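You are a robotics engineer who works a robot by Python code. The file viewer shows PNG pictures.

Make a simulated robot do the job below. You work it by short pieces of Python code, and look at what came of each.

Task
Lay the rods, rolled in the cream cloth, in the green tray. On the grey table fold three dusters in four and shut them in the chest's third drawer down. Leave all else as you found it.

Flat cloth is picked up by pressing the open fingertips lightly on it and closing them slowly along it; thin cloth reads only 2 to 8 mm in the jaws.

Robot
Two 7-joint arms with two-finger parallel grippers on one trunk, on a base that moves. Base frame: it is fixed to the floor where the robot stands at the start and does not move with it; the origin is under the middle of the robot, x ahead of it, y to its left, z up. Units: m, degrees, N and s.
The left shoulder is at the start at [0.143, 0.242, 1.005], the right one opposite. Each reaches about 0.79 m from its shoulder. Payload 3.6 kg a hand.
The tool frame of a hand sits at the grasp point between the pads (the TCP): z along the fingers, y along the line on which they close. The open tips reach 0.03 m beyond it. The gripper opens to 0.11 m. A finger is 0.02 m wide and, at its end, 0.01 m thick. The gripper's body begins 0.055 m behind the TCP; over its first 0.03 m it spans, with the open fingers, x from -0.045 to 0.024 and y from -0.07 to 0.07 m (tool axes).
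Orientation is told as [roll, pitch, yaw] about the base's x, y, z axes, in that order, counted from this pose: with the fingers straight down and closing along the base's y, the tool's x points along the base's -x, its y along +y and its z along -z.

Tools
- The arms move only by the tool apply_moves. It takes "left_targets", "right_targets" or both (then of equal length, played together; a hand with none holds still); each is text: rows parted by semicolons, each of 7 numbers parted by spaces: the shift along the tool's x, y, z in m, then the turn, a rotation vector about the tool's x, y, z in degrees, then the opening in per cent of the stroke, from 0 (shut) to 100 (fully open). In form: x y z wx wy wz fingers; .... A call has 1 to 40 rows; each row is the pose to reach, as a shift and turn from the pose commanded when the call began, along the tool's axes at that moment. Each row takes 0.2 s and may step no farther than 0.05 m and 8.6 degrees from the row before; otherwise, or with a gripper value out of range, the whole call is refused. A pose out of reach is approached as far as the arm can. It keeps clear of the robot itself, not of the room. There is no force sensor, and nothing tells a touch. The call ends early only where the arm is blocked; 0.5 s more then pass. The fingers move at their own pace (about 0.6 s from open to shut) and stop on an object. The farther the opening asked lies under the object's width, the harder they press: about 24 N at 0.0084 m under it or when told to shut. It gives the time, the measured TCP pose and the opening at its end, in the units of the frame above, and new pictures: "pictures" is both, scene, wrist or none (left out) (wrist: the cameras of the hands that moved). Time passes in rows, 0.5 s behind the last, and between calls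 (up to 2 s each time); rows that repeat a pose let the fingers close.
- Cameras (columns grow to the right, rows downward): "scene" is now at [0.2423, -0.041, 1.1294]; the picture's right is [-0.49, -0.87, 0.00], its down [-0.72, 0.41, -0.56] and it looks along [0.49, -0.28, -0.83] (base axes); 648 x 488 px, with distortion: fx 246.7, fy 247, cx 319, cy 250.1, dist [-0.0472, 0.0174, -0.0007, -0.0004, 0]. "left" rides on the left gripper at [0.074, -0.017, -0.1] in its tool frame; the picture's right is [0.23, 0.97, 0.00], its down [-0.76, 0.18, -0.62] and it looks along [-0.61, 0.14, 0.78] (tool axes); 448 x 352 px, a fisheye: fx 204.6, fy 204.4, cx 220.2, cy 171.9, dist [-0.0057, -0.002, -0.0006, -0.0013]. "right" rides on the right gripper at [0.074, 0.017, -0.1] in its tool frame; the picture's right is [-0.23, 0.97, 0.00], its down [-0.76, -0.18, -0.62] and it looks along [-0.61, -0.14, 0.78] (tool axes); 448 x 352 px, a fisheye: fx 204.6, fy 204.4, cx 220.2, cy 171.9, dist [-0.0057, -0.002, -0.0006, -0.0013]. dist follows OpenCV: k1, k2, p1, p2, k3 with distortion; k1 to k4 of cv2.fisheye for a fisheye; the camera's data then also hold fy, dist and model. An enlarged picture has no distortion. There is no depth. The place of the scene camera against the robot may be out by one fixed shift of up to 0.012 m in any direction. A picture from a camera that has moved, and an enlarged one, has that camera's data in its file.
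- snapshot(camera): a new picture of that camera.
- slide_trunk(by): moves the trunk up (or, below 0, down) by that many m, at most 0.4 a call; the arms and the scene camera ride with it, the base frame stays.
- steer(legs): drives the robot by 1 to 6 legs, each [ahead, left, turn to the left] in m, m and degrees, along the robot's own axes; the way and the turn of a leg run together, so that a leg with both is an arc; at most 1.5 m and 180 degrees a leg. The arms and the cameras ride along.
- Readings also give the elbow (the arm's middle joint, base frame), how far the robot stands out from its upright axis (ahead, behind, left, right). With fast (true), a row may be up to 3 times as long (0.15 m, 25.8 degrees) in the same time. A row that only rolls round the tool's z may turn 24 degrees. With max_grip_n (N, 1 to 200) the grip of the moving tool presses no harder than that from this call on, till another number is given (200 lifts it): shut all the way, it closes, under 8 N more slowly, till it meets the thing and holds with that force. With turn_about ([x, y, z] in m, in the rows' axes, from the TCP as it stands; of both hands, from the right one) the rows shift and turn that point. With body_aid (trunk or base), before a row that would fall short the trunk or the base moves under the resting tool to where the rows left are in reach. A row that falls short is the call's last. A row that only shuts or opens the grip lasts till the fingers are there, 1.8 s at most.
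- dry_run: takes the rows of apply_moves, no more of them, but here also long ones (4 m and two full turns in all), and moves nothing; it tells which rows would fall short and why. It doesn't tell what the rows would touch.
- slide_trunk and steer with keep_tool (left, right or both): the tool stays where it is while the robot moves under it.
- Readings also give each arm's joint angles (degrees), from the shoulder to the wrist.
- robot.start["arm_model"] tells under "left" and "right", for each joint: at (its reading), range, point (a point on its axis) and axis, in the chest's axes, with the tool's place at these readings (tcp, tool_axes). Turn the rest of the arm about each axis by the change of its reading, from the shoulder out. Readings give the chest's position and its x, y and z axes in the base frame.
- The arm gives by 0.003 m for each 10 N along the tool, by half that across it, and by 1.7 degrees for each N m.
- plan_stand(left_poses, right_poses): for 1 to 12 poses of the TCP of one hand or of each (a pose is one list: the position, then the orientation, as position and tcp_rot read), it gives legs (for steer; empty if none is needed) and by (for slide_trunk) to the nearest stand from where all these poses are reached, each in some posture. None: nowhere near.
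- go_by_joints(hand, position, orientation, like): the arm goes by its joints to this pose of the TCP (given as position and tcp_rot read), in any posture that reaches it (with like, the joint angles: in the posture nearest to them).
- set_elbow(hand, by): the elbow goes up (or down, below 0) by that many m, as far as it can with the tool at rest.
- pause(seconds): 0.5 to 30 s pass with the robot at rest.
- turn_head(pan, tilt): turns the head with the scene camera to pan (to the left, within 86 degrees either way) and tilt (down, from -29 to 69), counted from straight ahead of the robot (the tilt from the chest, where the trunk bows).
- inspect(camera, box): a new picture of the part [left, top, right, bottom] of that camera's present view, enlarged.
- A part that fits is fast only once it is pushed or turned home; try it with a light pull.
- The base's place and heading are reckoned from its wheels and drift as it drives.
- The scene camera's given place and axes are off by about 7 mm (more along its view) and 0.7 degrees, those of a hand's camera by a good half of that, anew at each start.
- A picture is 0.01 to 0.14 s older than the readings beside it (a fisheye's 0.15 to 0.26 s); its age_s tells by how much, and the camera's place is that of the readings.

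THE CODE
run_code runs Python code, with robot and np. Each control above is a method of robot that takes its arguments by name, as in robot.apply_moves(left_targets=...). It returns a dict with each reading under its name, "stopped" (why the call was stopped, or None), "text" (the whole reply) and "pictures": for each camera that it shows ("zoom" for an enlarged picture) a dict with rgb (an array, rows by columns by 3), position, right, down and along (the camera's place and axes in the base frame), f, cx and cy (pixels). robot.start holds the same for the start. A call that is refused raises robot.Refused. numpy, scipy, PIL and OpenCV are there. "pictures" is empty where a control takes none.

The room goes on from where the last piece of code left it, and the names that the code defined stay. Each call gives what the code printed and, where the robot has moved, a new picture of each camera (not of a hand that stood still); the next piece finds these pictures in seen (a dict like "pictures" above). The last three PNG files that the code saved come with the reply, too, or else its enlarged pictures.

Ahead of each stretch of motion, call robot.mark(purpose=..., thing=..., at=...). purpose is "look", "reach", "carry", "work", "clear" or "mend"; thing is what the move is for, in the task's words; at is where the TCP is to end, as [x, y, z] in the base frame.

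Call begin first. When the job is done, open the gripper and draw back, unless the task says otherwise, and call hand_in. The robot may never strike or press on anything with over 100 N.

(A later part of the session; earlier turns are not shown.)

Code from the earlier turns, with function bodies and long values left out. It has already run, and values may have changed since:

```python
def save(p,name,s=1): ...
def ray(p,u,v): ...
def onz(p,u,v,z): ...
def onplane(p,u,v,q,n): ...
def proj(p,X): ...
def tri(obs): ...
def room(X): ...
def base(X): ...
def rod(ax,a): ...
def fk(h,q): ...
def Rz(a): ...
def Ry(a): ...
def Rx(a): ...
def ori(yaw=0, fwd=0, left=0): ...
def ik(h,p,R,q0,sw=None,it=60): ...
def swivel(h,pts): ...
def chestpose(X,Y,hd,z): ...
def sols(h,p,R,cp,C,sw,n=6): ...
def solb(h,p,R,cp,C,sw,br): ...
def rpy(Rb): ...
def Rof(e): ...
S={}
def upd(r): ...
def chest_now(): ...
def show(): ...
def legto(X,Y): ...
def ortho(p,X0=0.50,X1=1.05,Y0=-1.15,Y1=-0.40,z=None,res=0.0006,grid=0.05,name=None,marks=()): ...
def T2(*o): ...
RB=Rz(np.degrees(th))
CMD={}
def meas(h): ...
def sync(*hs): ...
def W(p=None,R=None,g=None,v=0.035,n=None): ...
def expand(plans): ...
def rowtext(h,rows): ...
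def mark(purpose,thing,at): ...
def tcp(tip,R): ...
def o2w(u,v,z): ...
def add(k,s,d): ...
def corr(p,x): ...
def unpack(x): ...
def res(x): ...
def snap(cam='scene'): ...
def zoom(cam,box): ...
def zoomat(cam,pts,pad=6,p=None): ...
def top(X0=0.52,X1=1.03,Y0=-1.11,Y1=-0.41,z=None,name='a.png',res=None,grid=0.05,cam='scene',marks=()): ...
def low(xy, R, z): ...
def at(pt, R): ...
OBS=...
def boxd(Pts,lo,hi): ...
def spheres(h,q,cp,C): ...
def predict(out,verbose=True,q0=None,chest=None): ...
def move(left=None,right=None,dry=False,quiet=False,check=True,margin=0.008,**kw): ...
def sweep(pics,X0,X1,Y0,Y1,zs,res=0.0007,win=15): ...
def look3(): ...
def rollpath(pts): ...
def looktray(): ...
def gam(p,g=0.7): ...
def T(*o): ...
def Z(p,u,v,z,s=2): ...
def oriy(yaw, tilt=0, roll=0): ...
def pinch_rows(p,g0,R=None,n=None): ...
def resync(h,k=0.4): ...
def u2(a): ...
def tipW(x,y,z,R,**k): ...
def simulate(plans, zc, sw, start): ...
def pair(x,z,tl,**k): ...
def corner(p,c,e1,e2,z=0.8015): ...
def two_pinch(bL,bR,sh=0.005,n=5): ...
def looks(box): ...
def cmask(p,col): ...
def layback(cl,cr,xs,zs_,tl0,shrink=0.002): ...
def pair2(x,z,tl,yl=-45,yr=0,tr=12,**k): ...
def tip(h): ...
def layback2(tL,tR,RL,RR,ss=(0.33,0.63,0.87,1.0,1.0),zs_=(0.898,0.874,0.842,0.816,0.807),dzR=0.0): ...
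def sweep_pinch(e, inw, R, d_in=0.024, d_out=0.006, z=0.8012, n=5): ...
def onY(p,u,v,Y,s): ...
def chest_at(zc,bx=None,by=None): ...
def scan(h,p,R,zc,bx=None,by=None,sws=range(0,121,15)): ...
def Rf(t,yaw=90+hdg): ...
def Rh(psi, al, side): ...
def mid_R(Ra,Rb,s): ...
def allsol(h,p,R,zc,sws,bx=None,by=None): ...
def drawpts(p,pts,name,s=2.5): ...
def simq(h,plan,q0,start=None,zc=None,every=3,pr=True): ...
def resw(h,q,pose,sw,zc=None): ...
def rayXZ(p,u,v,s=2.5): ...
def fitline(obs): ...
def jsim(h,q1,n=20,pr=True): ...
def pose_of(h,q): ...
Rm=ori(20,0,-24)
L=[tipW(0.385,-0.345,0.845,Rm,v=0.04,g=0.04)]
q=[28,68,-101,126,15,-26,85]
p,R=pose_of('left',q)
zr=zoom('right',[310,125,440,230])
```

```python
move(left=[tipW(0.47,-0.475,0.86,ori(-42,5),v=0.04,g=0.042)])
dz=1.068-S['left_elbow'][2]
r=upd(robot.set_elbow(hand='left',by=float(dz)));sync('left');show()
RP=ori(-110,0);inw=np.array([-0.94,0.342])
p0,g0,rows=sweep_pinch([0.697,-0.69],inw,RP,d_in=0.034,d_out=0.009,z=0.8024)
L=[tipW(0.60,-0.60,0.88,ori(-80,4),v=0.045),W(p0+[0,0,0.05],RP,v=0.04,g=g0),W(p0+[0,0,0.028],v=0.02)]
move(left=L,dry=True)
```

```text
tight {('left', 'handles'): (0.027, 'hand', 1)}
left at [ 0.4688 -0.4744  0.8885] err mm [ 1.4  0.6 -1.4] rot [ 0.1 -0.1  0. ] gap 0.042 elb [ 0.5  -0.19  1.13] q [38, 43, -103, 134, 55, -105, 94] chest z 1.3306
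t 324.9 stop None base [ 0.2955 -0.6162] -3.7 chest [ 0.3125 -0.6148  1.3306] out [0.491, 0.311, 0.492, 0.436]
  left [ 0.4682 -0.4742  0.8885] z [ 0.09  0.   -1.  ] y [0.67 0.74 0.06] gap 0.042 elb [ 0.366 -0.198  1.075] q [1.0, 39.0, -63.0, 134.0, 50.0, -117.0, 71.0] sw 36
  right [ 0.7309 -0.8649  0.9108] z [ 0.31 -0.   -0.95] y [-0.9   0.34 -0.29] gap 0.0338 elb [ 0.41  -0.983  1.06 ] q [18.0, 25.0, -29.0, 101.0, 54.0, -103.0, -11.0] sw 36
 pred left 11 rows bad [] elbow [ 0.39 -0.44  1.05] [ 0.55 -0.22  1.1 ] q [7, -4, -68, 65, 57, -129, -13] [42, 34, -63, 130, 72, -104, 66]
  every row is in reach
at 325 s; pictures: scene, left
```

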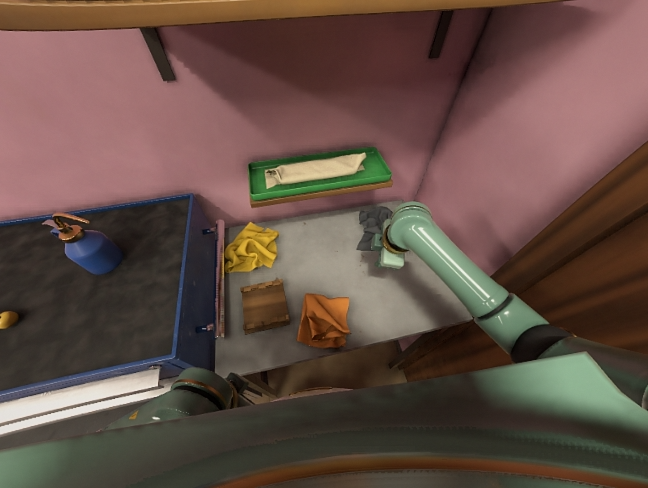

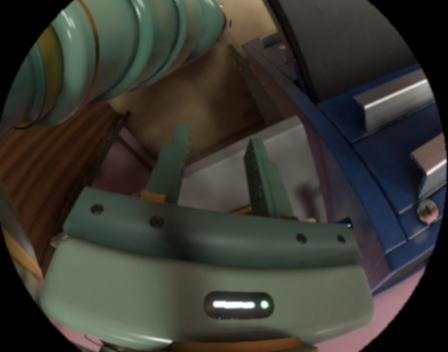

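```python
mark('reach','orange duster',p0)
move(left=L+[W(p0+[0,0,0.012],n=1)])
e=meas('left')[0]-CMD['left'][0]
for w in rows:
    if w['p'] is not None: w['p']=w['p']-e*[1,1,0.7]
move(left=rows)
zr=zoom('right',[310,125,410,215]);save(zr['rgb'],'r0.png',2)
p1=CMD['left'][0].copy()
mark('carry','orange duster',[0.44,0.02,0.70])
move(left=[W(p1+[-0.012,0.004,0.05],v=0.018)])
zr=zoom('right',[300,125,410,225]);save(zr['rgb'],'r.png',2)
pl=snap('left');save(pl['rgb'],'l.png',2)
```

```text
left at [ 0.6841 -0.6868  0.8447] err mm [-1.2 -1.   0.3] rot [ 0.1 -0.1 -0. ] gap 0.043 elb [ 0.54 -0.44  1.09] q [41, -4, -69, 62, 65, -100, -16] chest z 1.3306
left at [ 0.6688 -0.6792  0.8333] err mm [-0.3 -0.9  1.9] rot [-0.1 -0.2 -0. ] gap 0.0103 elb [ 0.54 -0.43  1.09] q [39, -3, -70, 65, 63, -99, -14] chest z 1.3306
left at [ 0.6569 -0.6765  0.8827] err mm [-0.2 -2.2  1.3] rot [-0.3 -0.3 -0.2] gap 0.0037 elb [ 0.54 -0.41  1.08] q [39, 1, -68, 79, 70, -113, -4] chest z 1.3306
at 331 s; pictures: scene, left, r0.png, r.png, l.png
```

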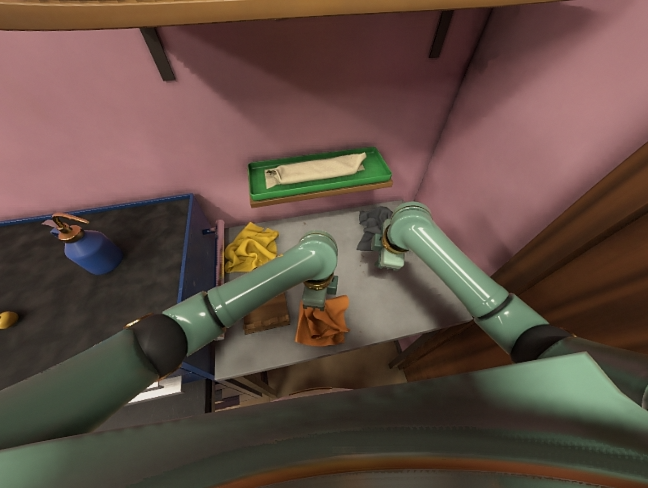

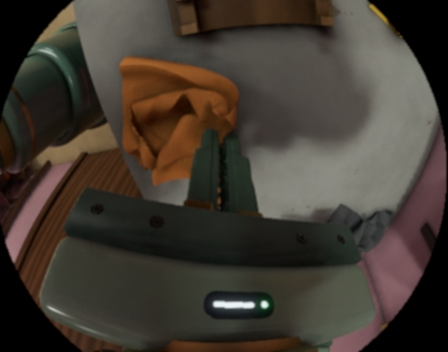

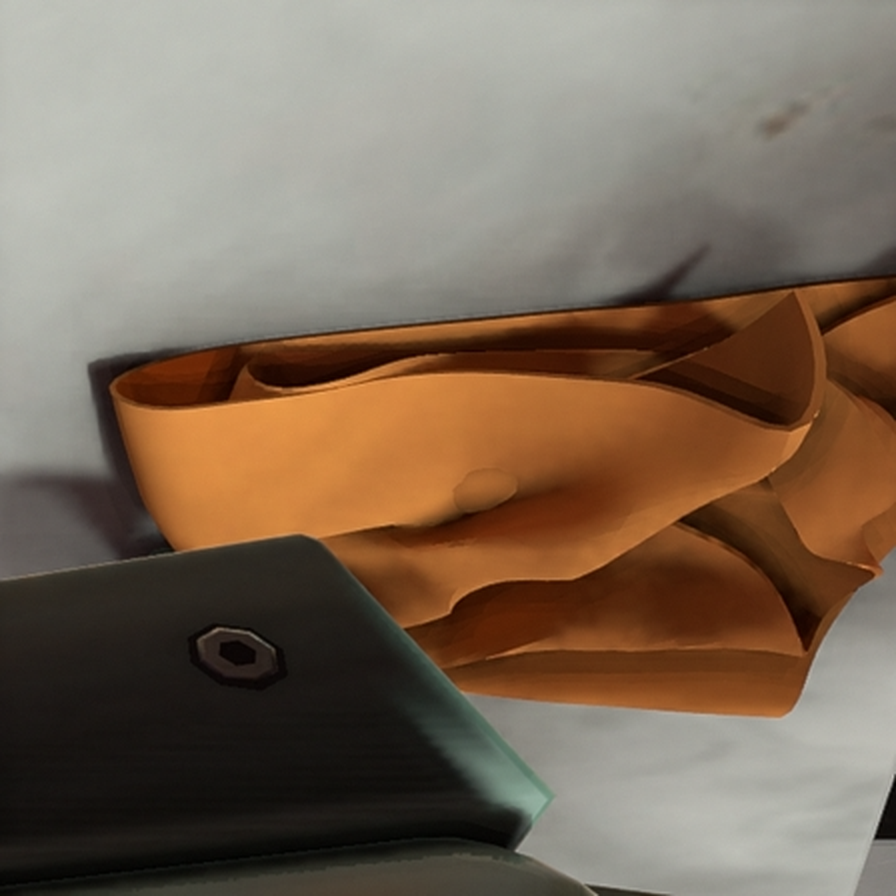

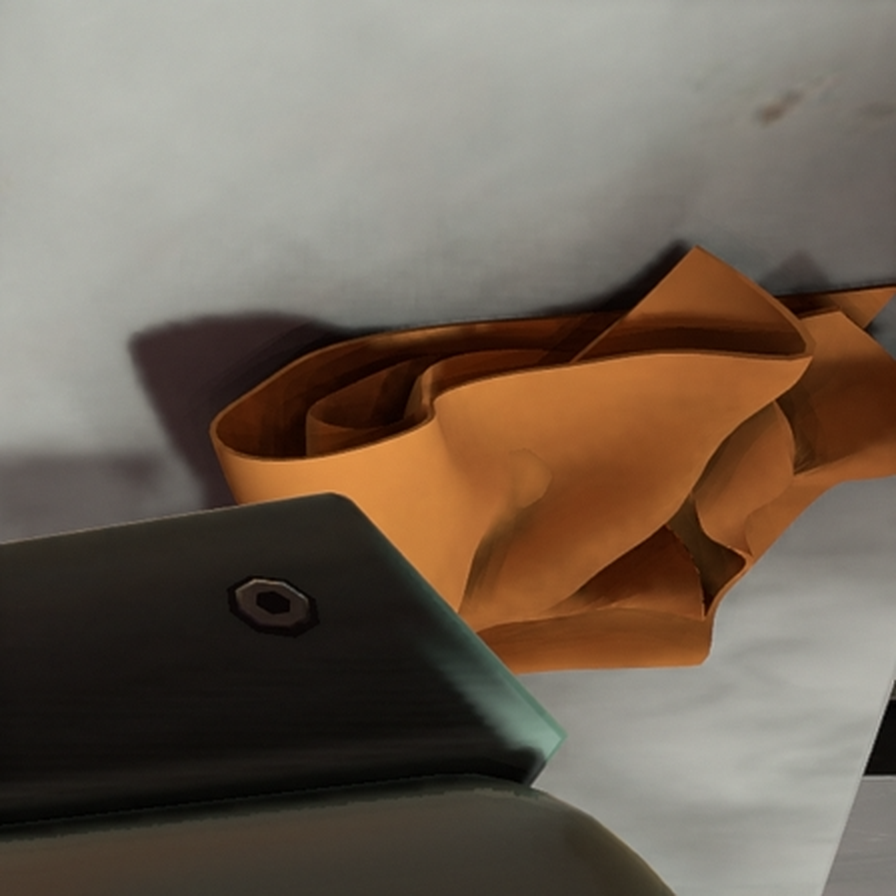

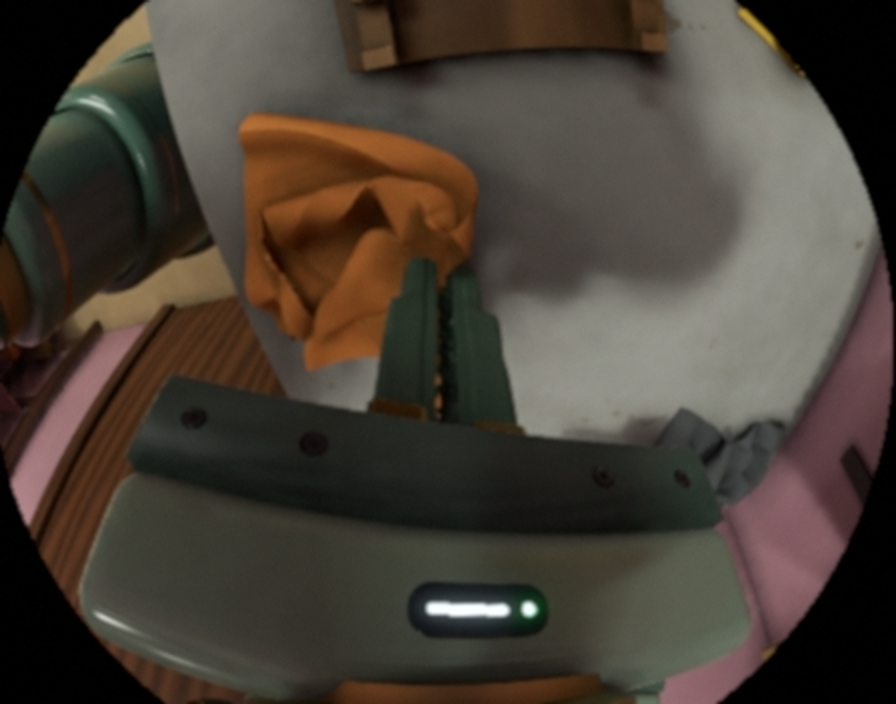

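```python
L=[tipW(0.64,-0.668,0.90,ori(-105,-4),v=0.025),tipW(0.62,-0.65,0.95,ori(-95,-6),v=0.025)]
L2=[tipW(0.53,-0.56,0.95,ori(-70,-4),v=0.035),tipW(0.475,-0.49,0.91,ori(-45,0),v=0.035),tipW(0.445,-0.40,0.87,ori(-20,0),v=0.035),tipW(0.44,-0.27,0.83,ori(0,0),v=0.035)]
move(left=L+L2,dry=True)
move(left=L)
zr=zoom('right',[290,135,410,235]);save(zr['rgb'],'r.png',2)
pl=snap('left');save(pl['rgb'],'l.png',2)
zs=zoomat('scene',[[0.54,-0.56,0.8],[0.70,-0.76,0.95],[0.54,-0.76,0.8],[0.70,-0.56,0.95]],2);save(zs['rgb'],'z.png',1.5)
```

```text
pred left 22 rows bad [] elbow [ 0.37 -0.41  1.08] [ 0.56 -0.07  1.25] q [1, 1, -77, 82, 40, -139, 1] [44, 81, -65, 141, 103, -60, 92]
  every row is in reach
left at [ 0.6208 -0.6506  0.9807] err mm [-2.3 -0.6  0.9] rot [ 0.2 -0.4 -0.1] gap 0.0032 elb [ 0.57 -0.38  1.11] q [45, 7, -68, 100, 102, -139, 39] chest z 1.3301
at 334 s; pictures: scene, left, r.png, l.png, z.png
```

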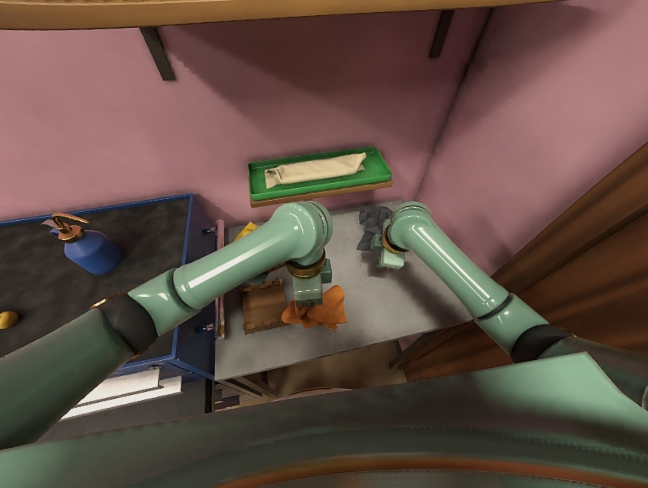

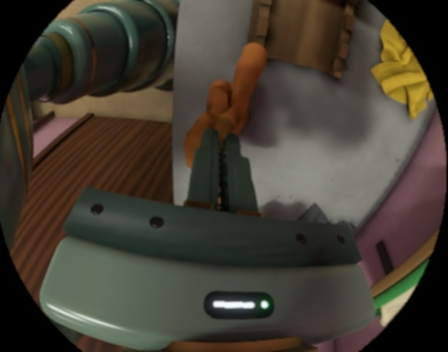

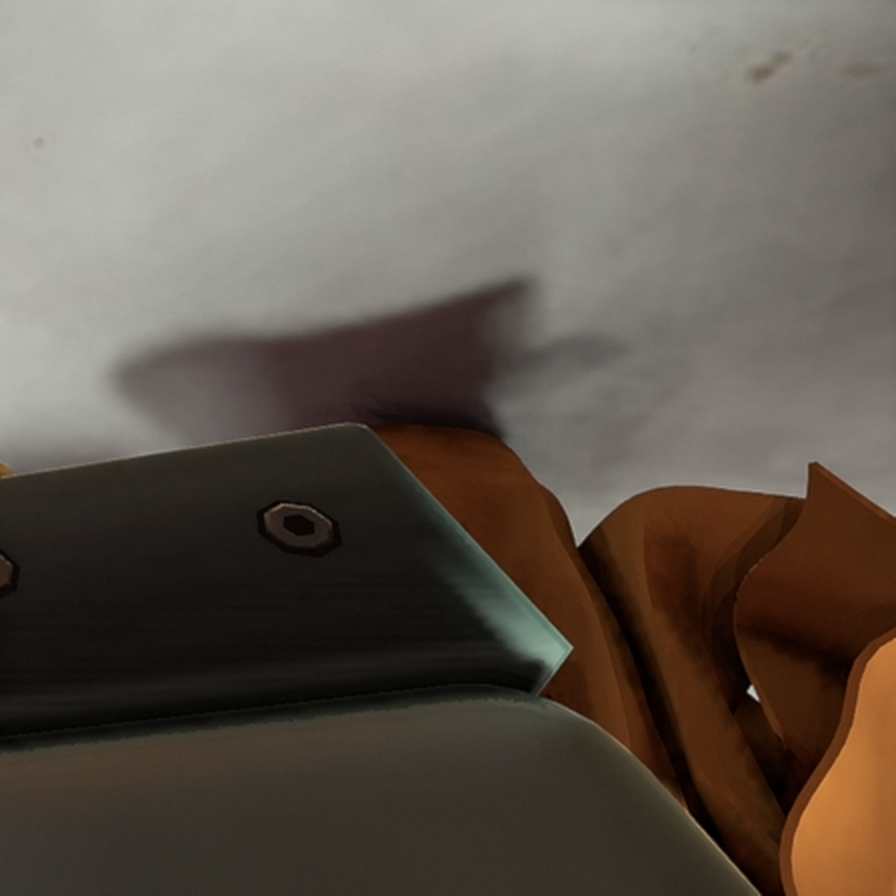

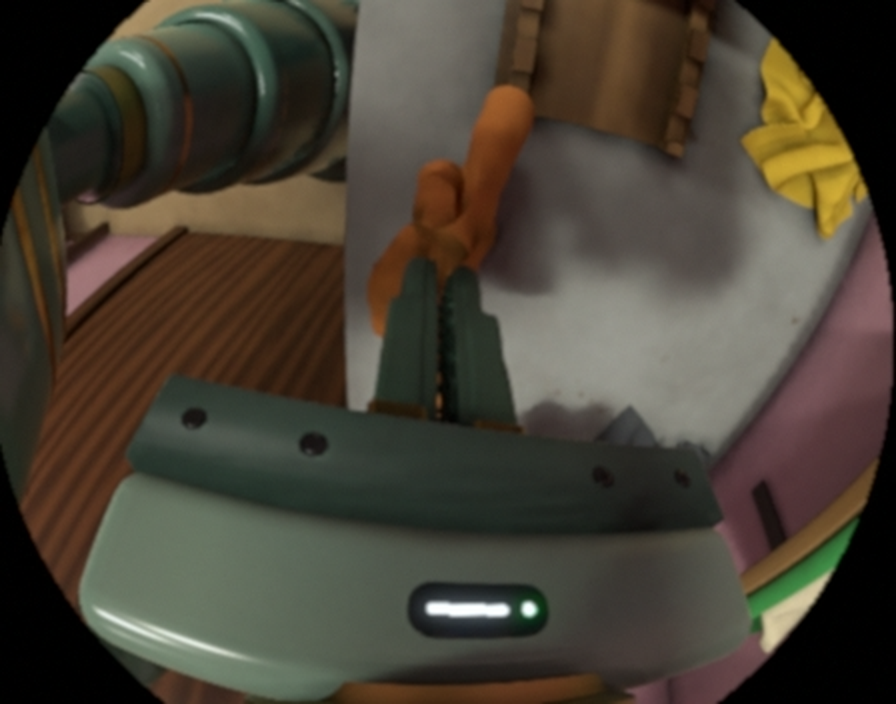

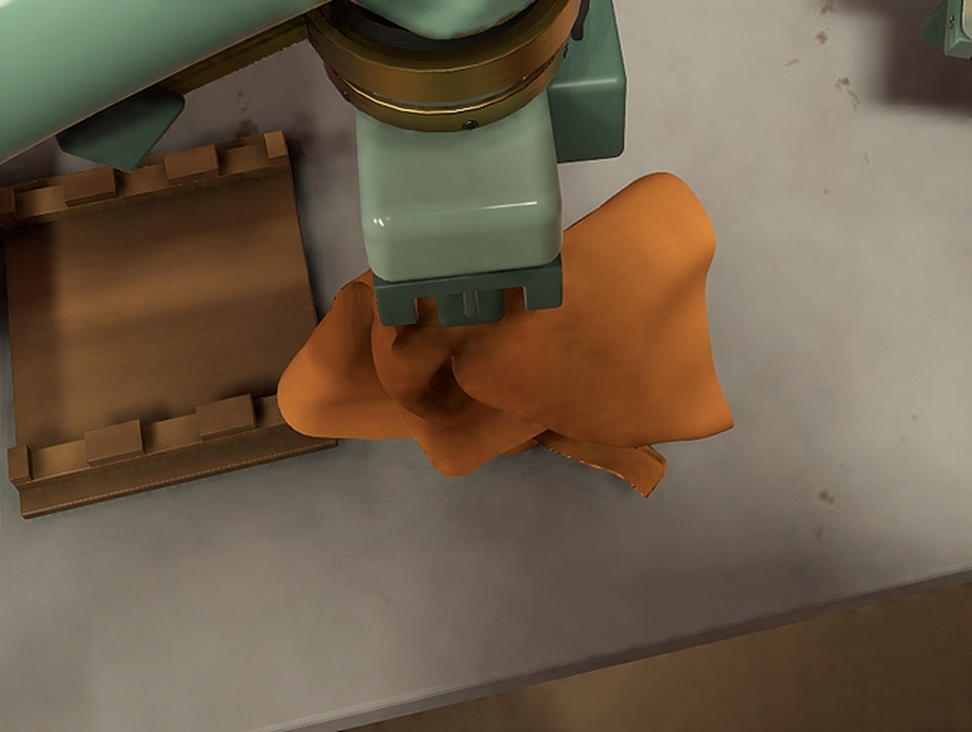

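```python
L2=[tipW(0.55,-0.615,0.955,ori(-85,-4),v=0.035),tipW(0.495,-0.575,0.925,ori(-68,-2),v=0.03),tipW(0.465,-0.50,0.865,ori(-45,0),v=0.03),tipW(0.44,-0.42,0.835,ori(-18,0),v=0.03),tipW(0.432,-0.33,0.805,ori(0,0,-8),v=0.025),tipW(0.435,-0.25,0.755,ori(0,0,-15),v=0.025)]
L3=[tipW(0.44,-0.19,0.715,ori(0,0,-18),v=0.025),tipW(0.44,-0.10,0.70,ori(0,0,-12),v=0.025),tipW(0.44,0.0,0.69,ori(0,0,0),v=0.025)]
Q,bad,last=simq('left',L2+L3,S['left_joint angles'])
move(left=L2+L3,dry=True)
```

```text
0 [  45   10  -70  106  103 -139   46] [ 0.56 -0.36  1.1 ] 49 True
   3 [  42   18  -78  122  100 -138   69] [ 0.55 -0.32  1.1 ] 51 True
   6 [  32   26  -81  130   85 -134   82] [ 0.5  -0.27  1.08] 48 True
   9 [  20   38  -80  132   64 -119   83] [ 0.44 -0.21  1.08] 47 True
   12 [  12   50  -77  133   52 -104   91] [ 0.4  -0.16  1.11] 57 True
   15 [  5  64 -74 131  41 -77  92] [ 0.38 -0.11  1.17] 94 True
   18 [  2  75 -73 121  36 -46  85] [ 0.37 -0.08  1.22] 131 True
   21 [  6  76 -80 105  48 -21  58] [ 0.38 -0.08  1.23] 147 True
   24 [ 11  72 -87  84 126 -14 -24] [ 0.39 -0.09  1.21] 155 True
   27 [  4  71 -77  72 137 -20 -36] [ 0.37 -0.09  1.2 ] 154 True
   30 [  3  68 -74  60 139 -23 -39] [ 0.37 -0.1   1.19] 154 True
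   32 [  3  65 -73  49 139 -24 -42] [ 0.37 -0.11  1.17] 153 True
 pred left 33 rows bad [] elbow [ 0.37 -0.36  1.07] [ 0.56 -0.08  1.23] q [2, 10, -100, 49, 36, -139, -42] [45, 76, -70, 133, 139, -8, 94]
  tight {('left', 'handles'): (0.025, 'fore', 24)}
  left hand would fall short: row 6, 7, 8, 9, 10, 11, 12, 13, 14, 15, 16, 17, 18 (row 6: the arm would meet the robot's body; short by 0.021 m and 5.0 degrees; another posture of the arm reaches the last pose; with body_aid the robot looks for a place from which the rows are in reach)
at 334 s; pictures: scene
```

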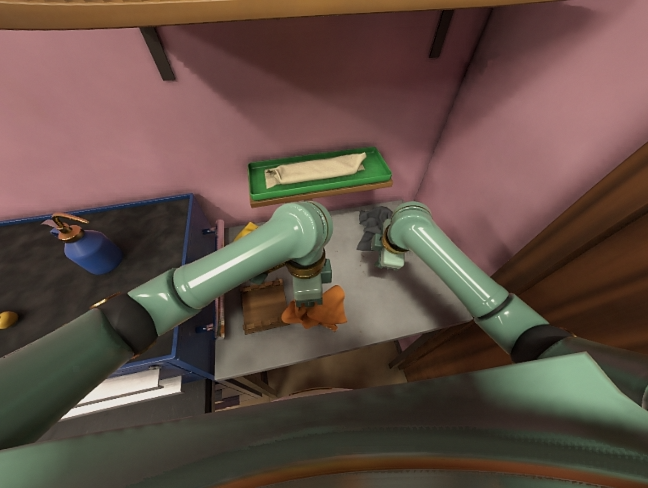

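```python
La=[tipW(0.535,-0.57,0.955,ori(-72,-4),v=0.035),tipW(0.478,-0.495,0.91,ori(-45,0),v=0.03),tipW(0.462,-0.465,0.87,ori(-36,2),v=0.03)]
Lb=[tipW(0.44,-0.41,0.835,ori(-15,0),v=0.03),tipW(0.432,-0.33,0.805,ori(0,0,-8),v=0.025),tipW(0.435,-0.25,0.755,ori(0,0,-15),v=0.025)]
move(left=La,dry=True)
Q,bad,last=simq('left',La,S['left_joint angles'],every=9)
for sw in(5,25):
    q,ok=resw('left',Q[-1],last,sw);print(sw,q.round(),ok,spheres('left',q,*chest_now())[5,:3].round(3))
    simq('left',Lb+L3,q,last)
```

```text
pred left 10 rows bad [] elbow [ 0.42 -0.35  1.09] [ 0.56 -0.18  1.11] q [17, 11, -78, 107, 58, -138, 48] [44, 45, -70, 139, 104, -115, 92]
  every row is in reach
   0 [  44   11  -70  107  103 -138   48] [ 0.56 -0.35  1.1 ] 49 True
   9 [  17   45  -78  137   58 -115   88] [ 0.42 -0.18  1.1 ] 52 True
5 [ -24.   21.  -33.  137.   45. -127.   51.] True [ 0.241 -0.273  1.053]
   0 [ -27   23  -30  136   43 -121   53] [ 0.23 -0.26  1.06] 9 True
   3 [ -36   31  -19  132   43 -102   57] [ 0.21 -0.22  1.1 ] 34 True
   6 [-44  39  -6 126  51 -80  51] [ 0.2  -0.17  1.14] 75 True
   9 [-45  45  -2 111  64 -62  31] [ 0.22 -0.14  1.16] 96 True
   12 [-39  48  -4  91  83 -53   6] [ 0.24 -0.14  1.15] 104 True
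   15 [-33  48  -4  76  92 -54  -8] [ 0.26 -0.14  1.14] 104 True
   18 [-28  48  -3  64  92 -54 -17] [ 0.28 -0.14  1.14] 102 True
   21 [-20  48  -3  49  88 -50 -25] [ 0.31 -0.14  1.12] 98 True
25 [ -11.   34.  -48.  137.   53. -125.   69.] True [ 0.312 -0.214  1.062]
   0 [ -14   38  -46  136   50 -118   71] [ 0.3  -0.2   1.07] 29 True
   3 [-24  48 -38 132  45 -95  75] [ 0.28 -0.15  1.12] 57 True
   6 [-33  61 -29 126  45 -65  71] [ 0.29 -0.1   1.18] 102 True
   9 [-33  68 -31 111  55 -40  50] [ 0.31 -0.09  1.21] 126 True
   12 [-23  68 -41  91  88 -27  10] [ 0.33 -0.09  1.2 ] 135 True
   15 [-22  65 -38  76 108 -31 -14] [ 0.32 -0.1   1.19] 134 True
   18 [-20  63 -35  64 112 -35 -22] [ 0.33 -0.1   1.17] 132 True
   21 [-14  59 -35  49 109 -36 -28] [ 0.34 -0.11  1.15] 128 True
at 334 s; pictures: scene
```

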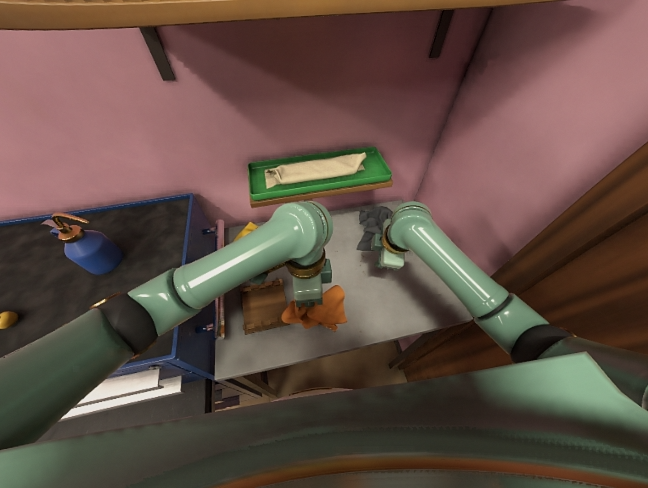

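```python
move(left=La)
r=upd(robot.set_elbow(hand='left',by=float(1.045-S['left_elbow'][2])));g_=CMD['left'][2];sync('left');CMD['left'][2]=0.0;show()
pl0=snap('left');save(pl0['rgb'],'l0.png',2)
move(left=Lb[:2],dry=True)
move(left=Lb[:2])
pl=snap('left');save(pl['rgb'],'l.png',2)
```

```text
left at [ 0.4579 -0.4635  0.9016] err mm [-3.1  1.5  1.6] rot [-0.  -0.1  0. ] gap 0.0032 elb [ 0.55 -0.2   1.17] q [56, 41, -120, 137, 57, -97, 108] chest z 1.3306
t 339.6 stop None base [ 0.2955 -0.6162] -3.7 chest [ 0.3131 -0.6145  1.3309] out [0.492, 0.311, 0.434, 0.436]
  left [ 0.4588 -0.4636  0.9001] z [ 0.03  0.   -1.  ] y [0.59 0.81 0.02] gap 0.0032 elb [ 0.265 -0.252  1.057] q [-21.0, 26.0, -37.0, 137.0, 47.0, -126.0, 57.0] sw 11
  right [ 0.7314 -0.8647  0.9104] z [ 0.31 -0.   -0.95] y [-0.9   0.34 -0.29] gap 0.0338 elb [ 0.41  -0.982  1.06 ] q [18.0, 25.0, -29.0, 101.0, 54.0, -103.0, -11.0] sw 36
 pred left 7 rows bad [] elbow [ 0.23 -0.23  1.07] [ 0.25 -0.15  1.15] q [-43, 28, -34, 126, 43, -120, 57] [-24, 46, -12, 136, 50, -75, 64]
  every row is in reach
left at [ 0.434  -0.3287  0.833 ] err mm [ 2.  -2.9 -1.7] rot [-0.3 -0.1  0.3] gap 0.0031 elb [ 0.22 -0.15  1.15] q [-42, 45, -12, 125, 50, -75, 57] chest z 1.3309
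at 343 s; pictures: scene, left, l0.png, l.png
```

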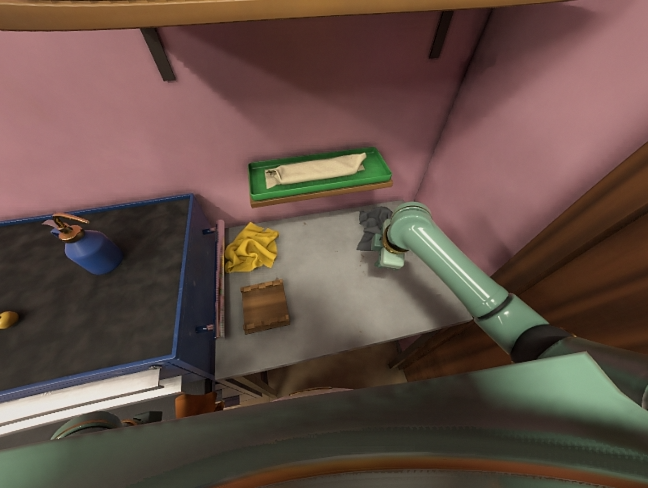

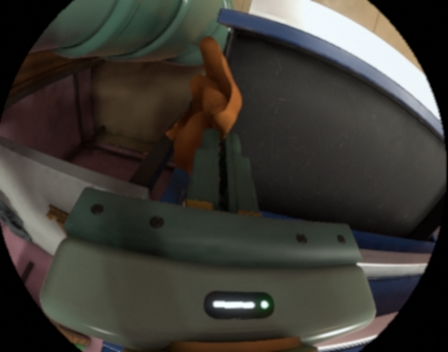

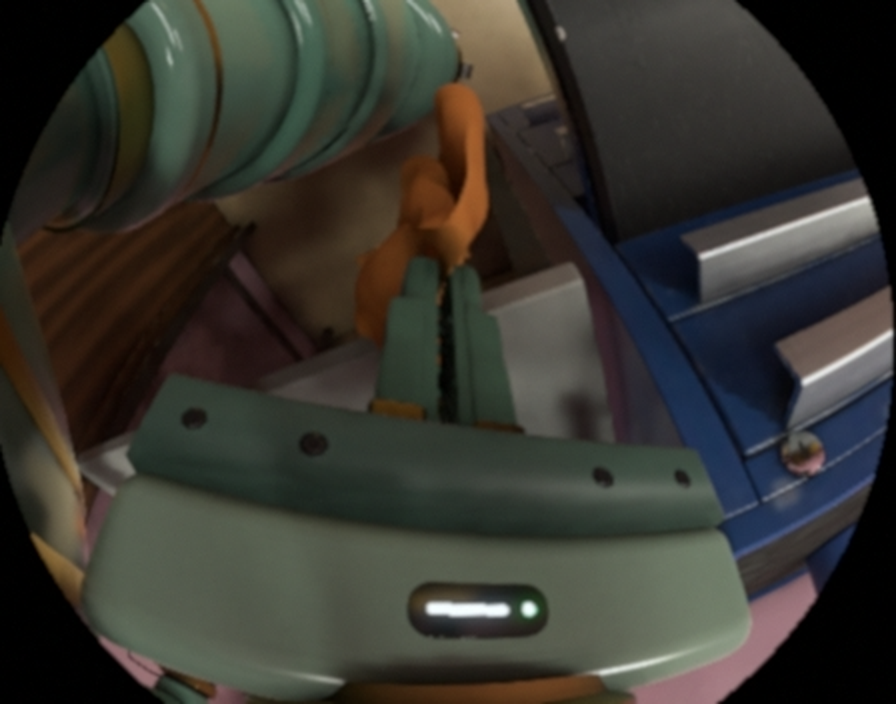

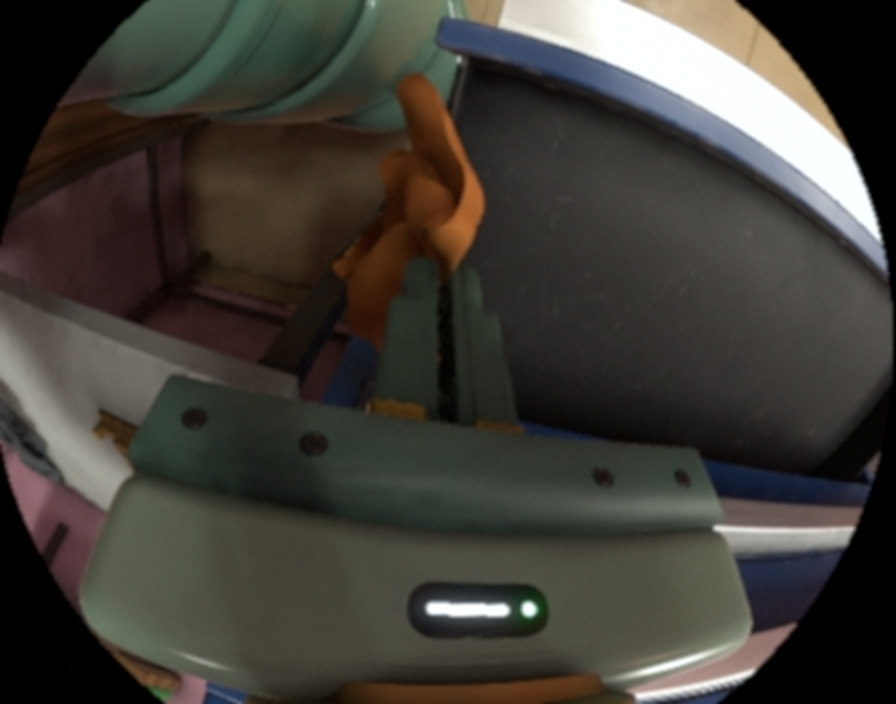

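```python
z1=zoom('left',[235,35,340,140]);save(gam(z1,0.55) if not isinstance(gam(z1,0.55),dict) else gam(z1,0.55)['rgb'],'a.png',2)
L=[tipW(0.447,-0.26,0.765,ori(0,0,-15),v=0.025),tipW(0.45,-0.20,0.722,ori(0,0,-18),v=0.022),tipW(0.45,-0.16,0.712,ori(0,0,-16),v=0.022)]
move(left=L)
pl=snap('left');save(gam(pl,0.7) if not isinstance(gam(pl,0.7),dict) else gam(pl,0.7)['rgb'],'l.png',2.5)
ortho(z1,0.36,0.56,-0.36,-0.10,0.665,0.0003,0.02,'o1.png')
```

```text
tight {('left', 'handles'): (0.015, 'fore', 7)}
left at [ 0.4515 -0.1541  0.7423] err mm [ 1.5 -2.4  1.5] rot [-0.4 -0.4  0.2] gap 0.0031 elb [ 0.27 -0.12  1.16] q [-32, 53, -11, 79, 94, -49, -6] chest z 1.3305
at 345 s; pictures: scene, left, a.png, l.png, o1.png
```

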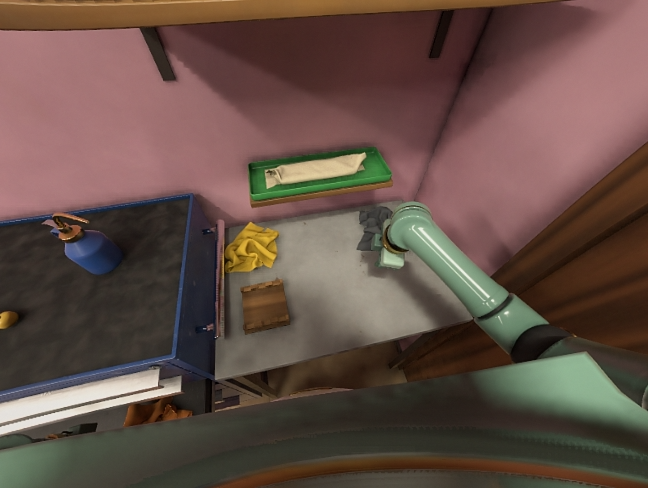

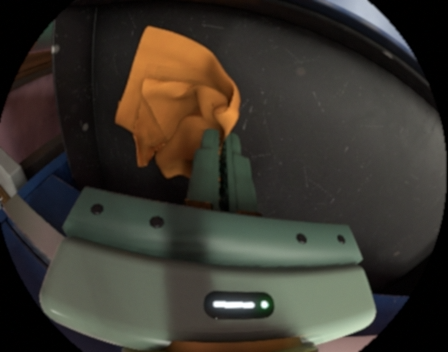

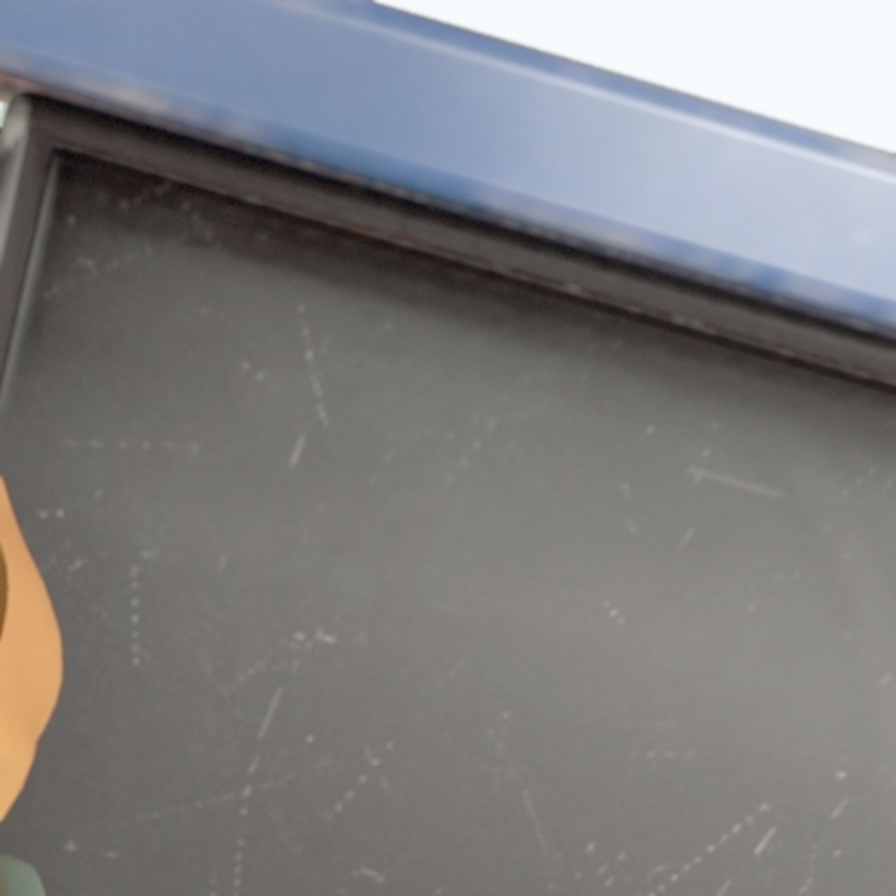

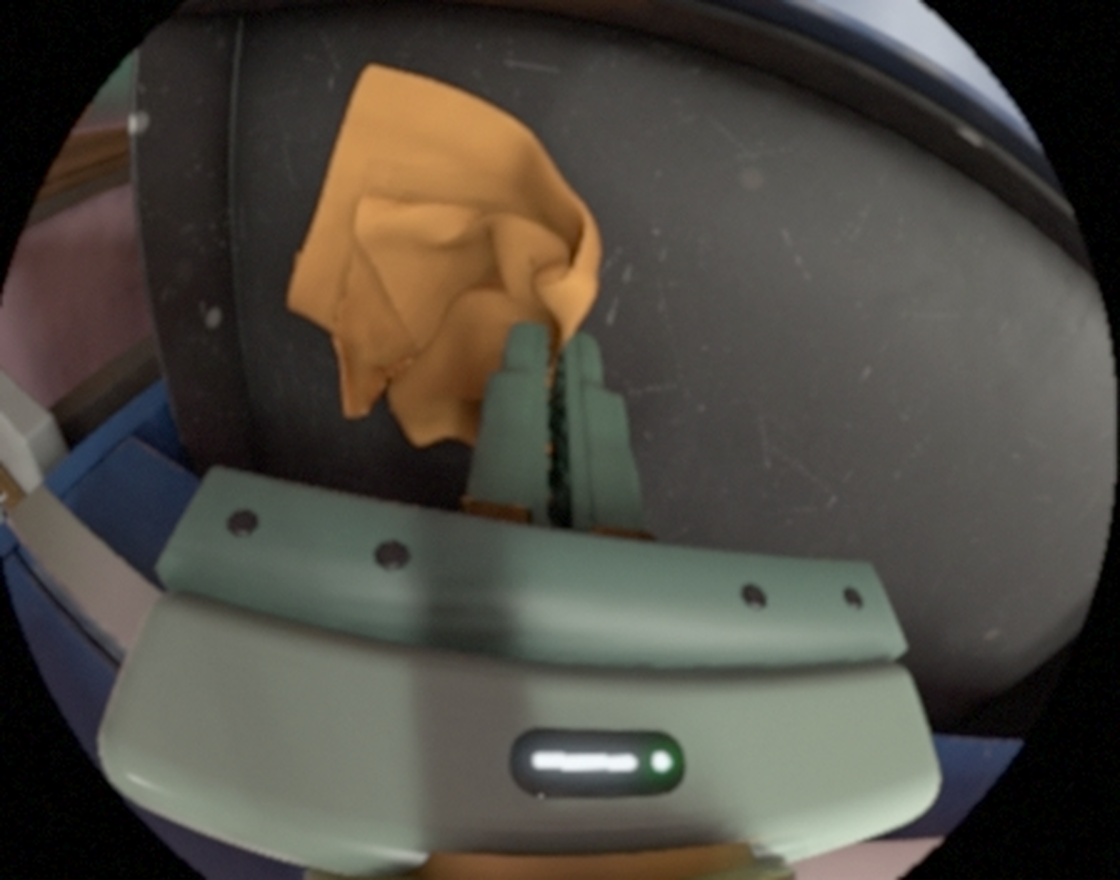

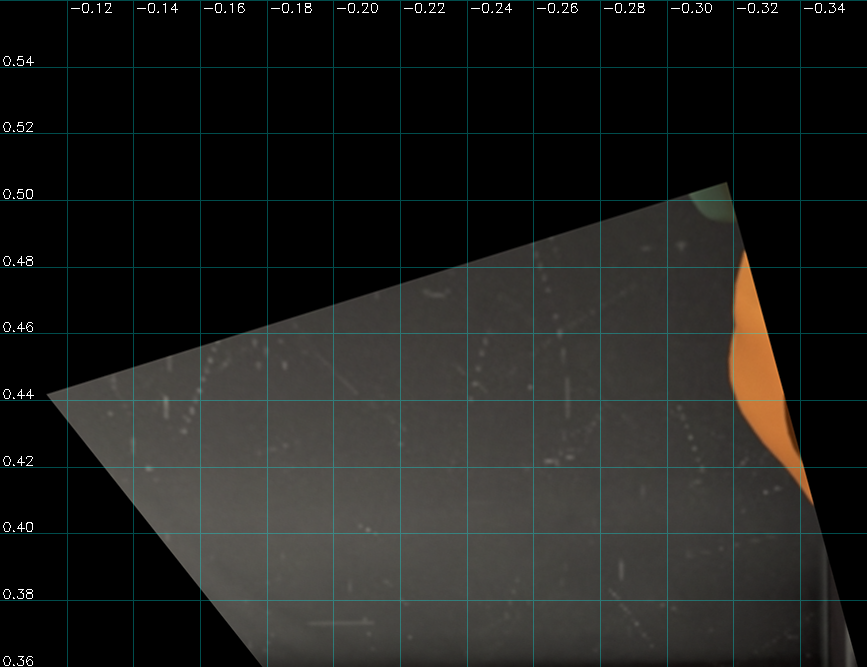

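```python
print(T((z1,782,494,2),(pl,557,70,2.5)),T((z1,690,470,2),(pl,503,62,2.5)),T((z1,765,841,2),(pl,626,272,2.5)),T((z1,298,450,2),(pl,333,72,2.5)))
zz=zoom('left',[105,15,255,190]);save(zz['rgb'],'l.png',2.5)
```

```text
(array([ 0.3732, -0.1911,  0.6625]), [0.0001, 0.0001]) (array([ 0.3738, -0.2107,  0.6633]), [0.0002, 0.0002]) (array([ 0.4388, -0.1482,  0.6631]), [0.0002, 0.0002]) (array([ 0.387 , -0.2856,  0.6626]), [0.0022, 0.0022])
at 345 s; pictures: l.png
```

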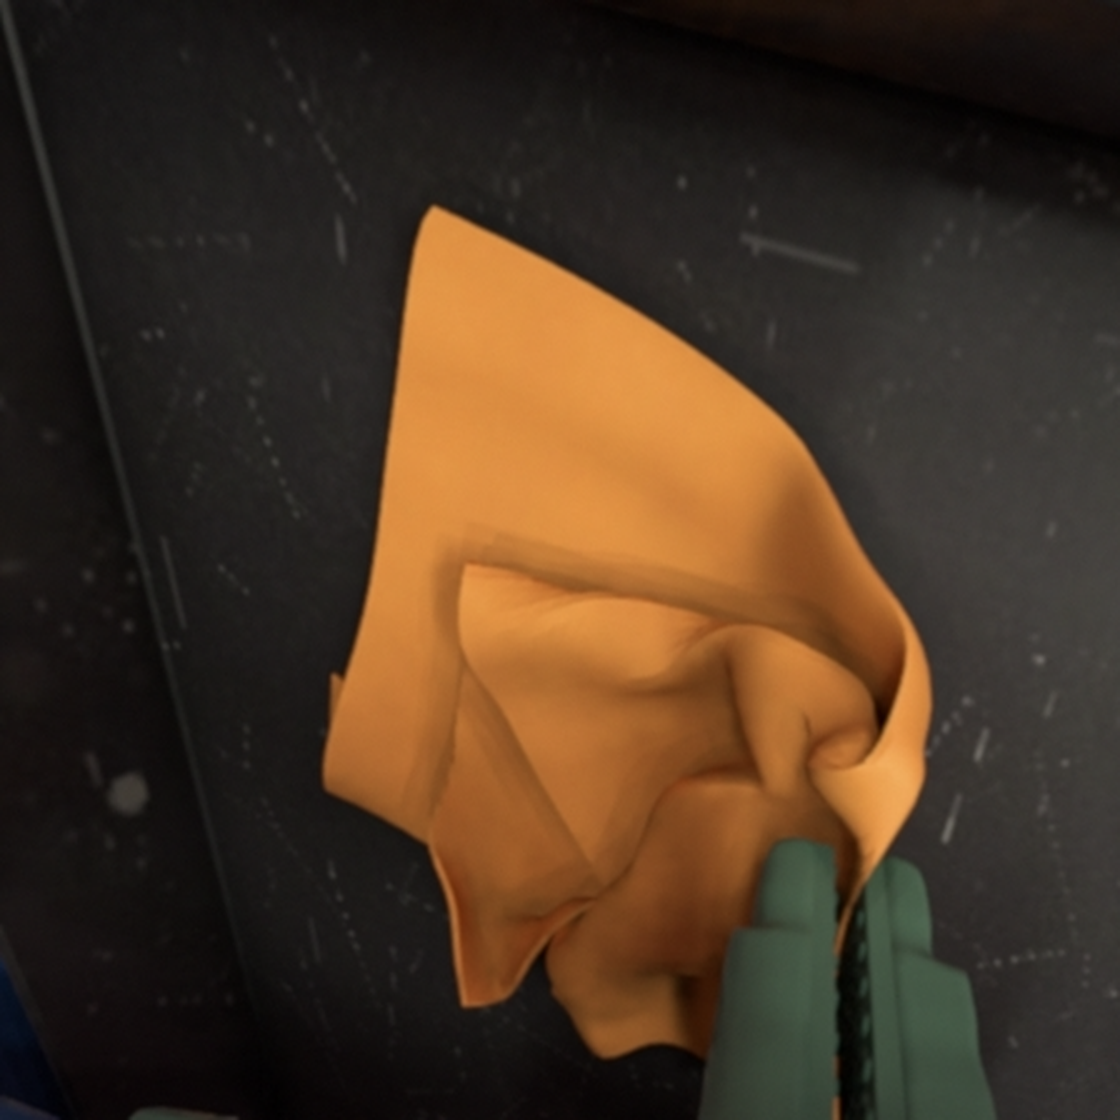

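```python
OBS['dfloor']=([0.34,-0.365,0.64],[1.0,0.27,0.663])
Rd=ori(-8,4,-4)
L=[tipW(0.45,-0.08,0.70,ori(-4,2,-10),v=0.03),tipW(0.452,0.02,0.688,Rd,v=0.028),tipW(0.452,0.05,0.672,Rd,v=0.014),W(g=0.036,n=4),tipW(0.45,0.052,0.72,Rd,v=0.02),tipW(0.445,0.0,0.775,ori(-4,2,0),v=0.03)]
move(left=L,dry=True)
move(left=L)
pl=snap('left');save(pl['rgb'],'l.png',2.5)
ortho(pl,0.34,0.60,-0.16,0.14,0.672,0.0003,0.02,'o.png')
```

```text
pred left 20 rows bad [7, 8, 9, 10, 11, 12, 13, 14, 15] elbow [ 0.28 -0.16  1.1 ] [ 0.41 -0.08  1.23] q [-48, 44, -10, 4, 95, -60, -72] [8, 66, 1, 76, 108, -40, -11]
  tight {('left', 'handles'): (0.017, 'fore', 0)}
  left hand would fall short: row 8, 9, 10, 11, 12, 13, 14, 15, 16 (row 8: the arm is stretched; short by 0.004 m and 0.0 degrees; another posture of the arm reaches the last pose; with body_aid the robot looks for a place from which the rows are in reach)
  tight {('left', 'handles'): (0.017, 'fore', 0)}
 pred left 20 rows bad [7, 8, 9, 10, 11, 12, 13, 14, 15] elbow [ 0.28 -0.16  1.1 ] [ 0.41 -0.08  1.23] q [-48, 44, -10, 4, 95, -60, -72] [8, 66, 1, 76, 108, -40, -11]
  tight {('left', 'handles'): (0.017, 'fore', 0)}
left hand would fall short: row 8, 9, 10, 11, 12, 13, 14, 15, 16 (row 8: the arm is stretched; short by 0.004 m and 0.0 degrees; another posture of the arm reaches the last pose; with body_aid the robot looks for a place from which the rows are in reach)
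Traceback (most recent call last):
  File "code134", line 5, in <module>
    move(left=L)
    ~~~~^^^^^^^^
  File "code33", line 46, in move
    if 'every row is in reach' not in t or c<margin: predict(out);print(t);raise RuntimeError('not in reach or too tight; nothing moved')
                                                                           ^^^^^^^^^^^^^^^^^^^^^^^^^^^^^^^^^^^^^^^^^^^^^^^^^^^^^^^^^^^^^^
RuntimeError: not in reach or too tight; nothing moved
at 345 s; pictures: scene
```

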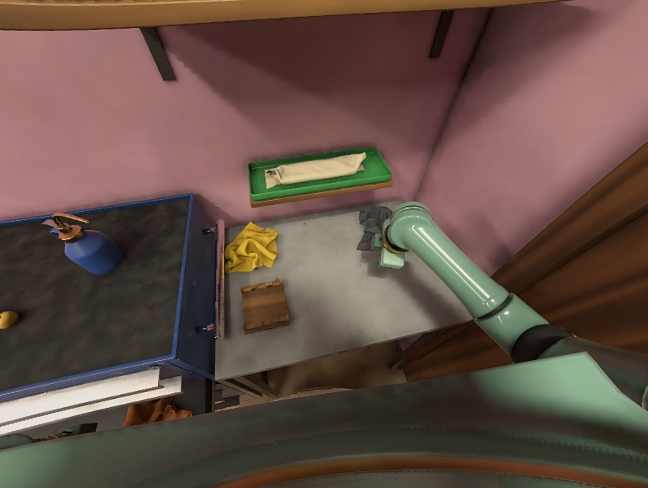

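```python
Rd=ori(-8,4,19)
L=[tipW(0.45,-0.08,0.70,ori(-4,2,-4),v=0.03),tipW(0.452,0.02,0.69,ori(-8,4,12),v=0.028),tipW(0.452,0.052,0.677,Rd,v=0.014),W(g=0.036,n=4),tipW(0.45,0.055,0.72,ori(-8,4,14),v=0.02),tipW(0.445,0.0,0.775,ori(-4,2,0),v=0.03)]
move(left=L)
pl=snap('left');save(pl['rgb'],'l.png',2.5)
ortho(pl,0.34,0.60,-0.16,0.14,0.672,0.0003,0.02,'o.png')
```

```text
tight {('left', 'handles'): (0.017, 'fore', 0), ('left', 'dfront'): (0.029, 'cam', 9)}
left at [ 0.4433 -0.0051  0.801 ] err mm [-0.6 -5.1 -4. ] rot [ 0.3 -0.3  0.4] gap 0.0365 elb [ 0.29 -0.09  1.23] q [-47, 66, 0, 76, 95, -39, -13] chest z 1.3304
at 350 s; pictures: scene, left, l.png, o.png
```

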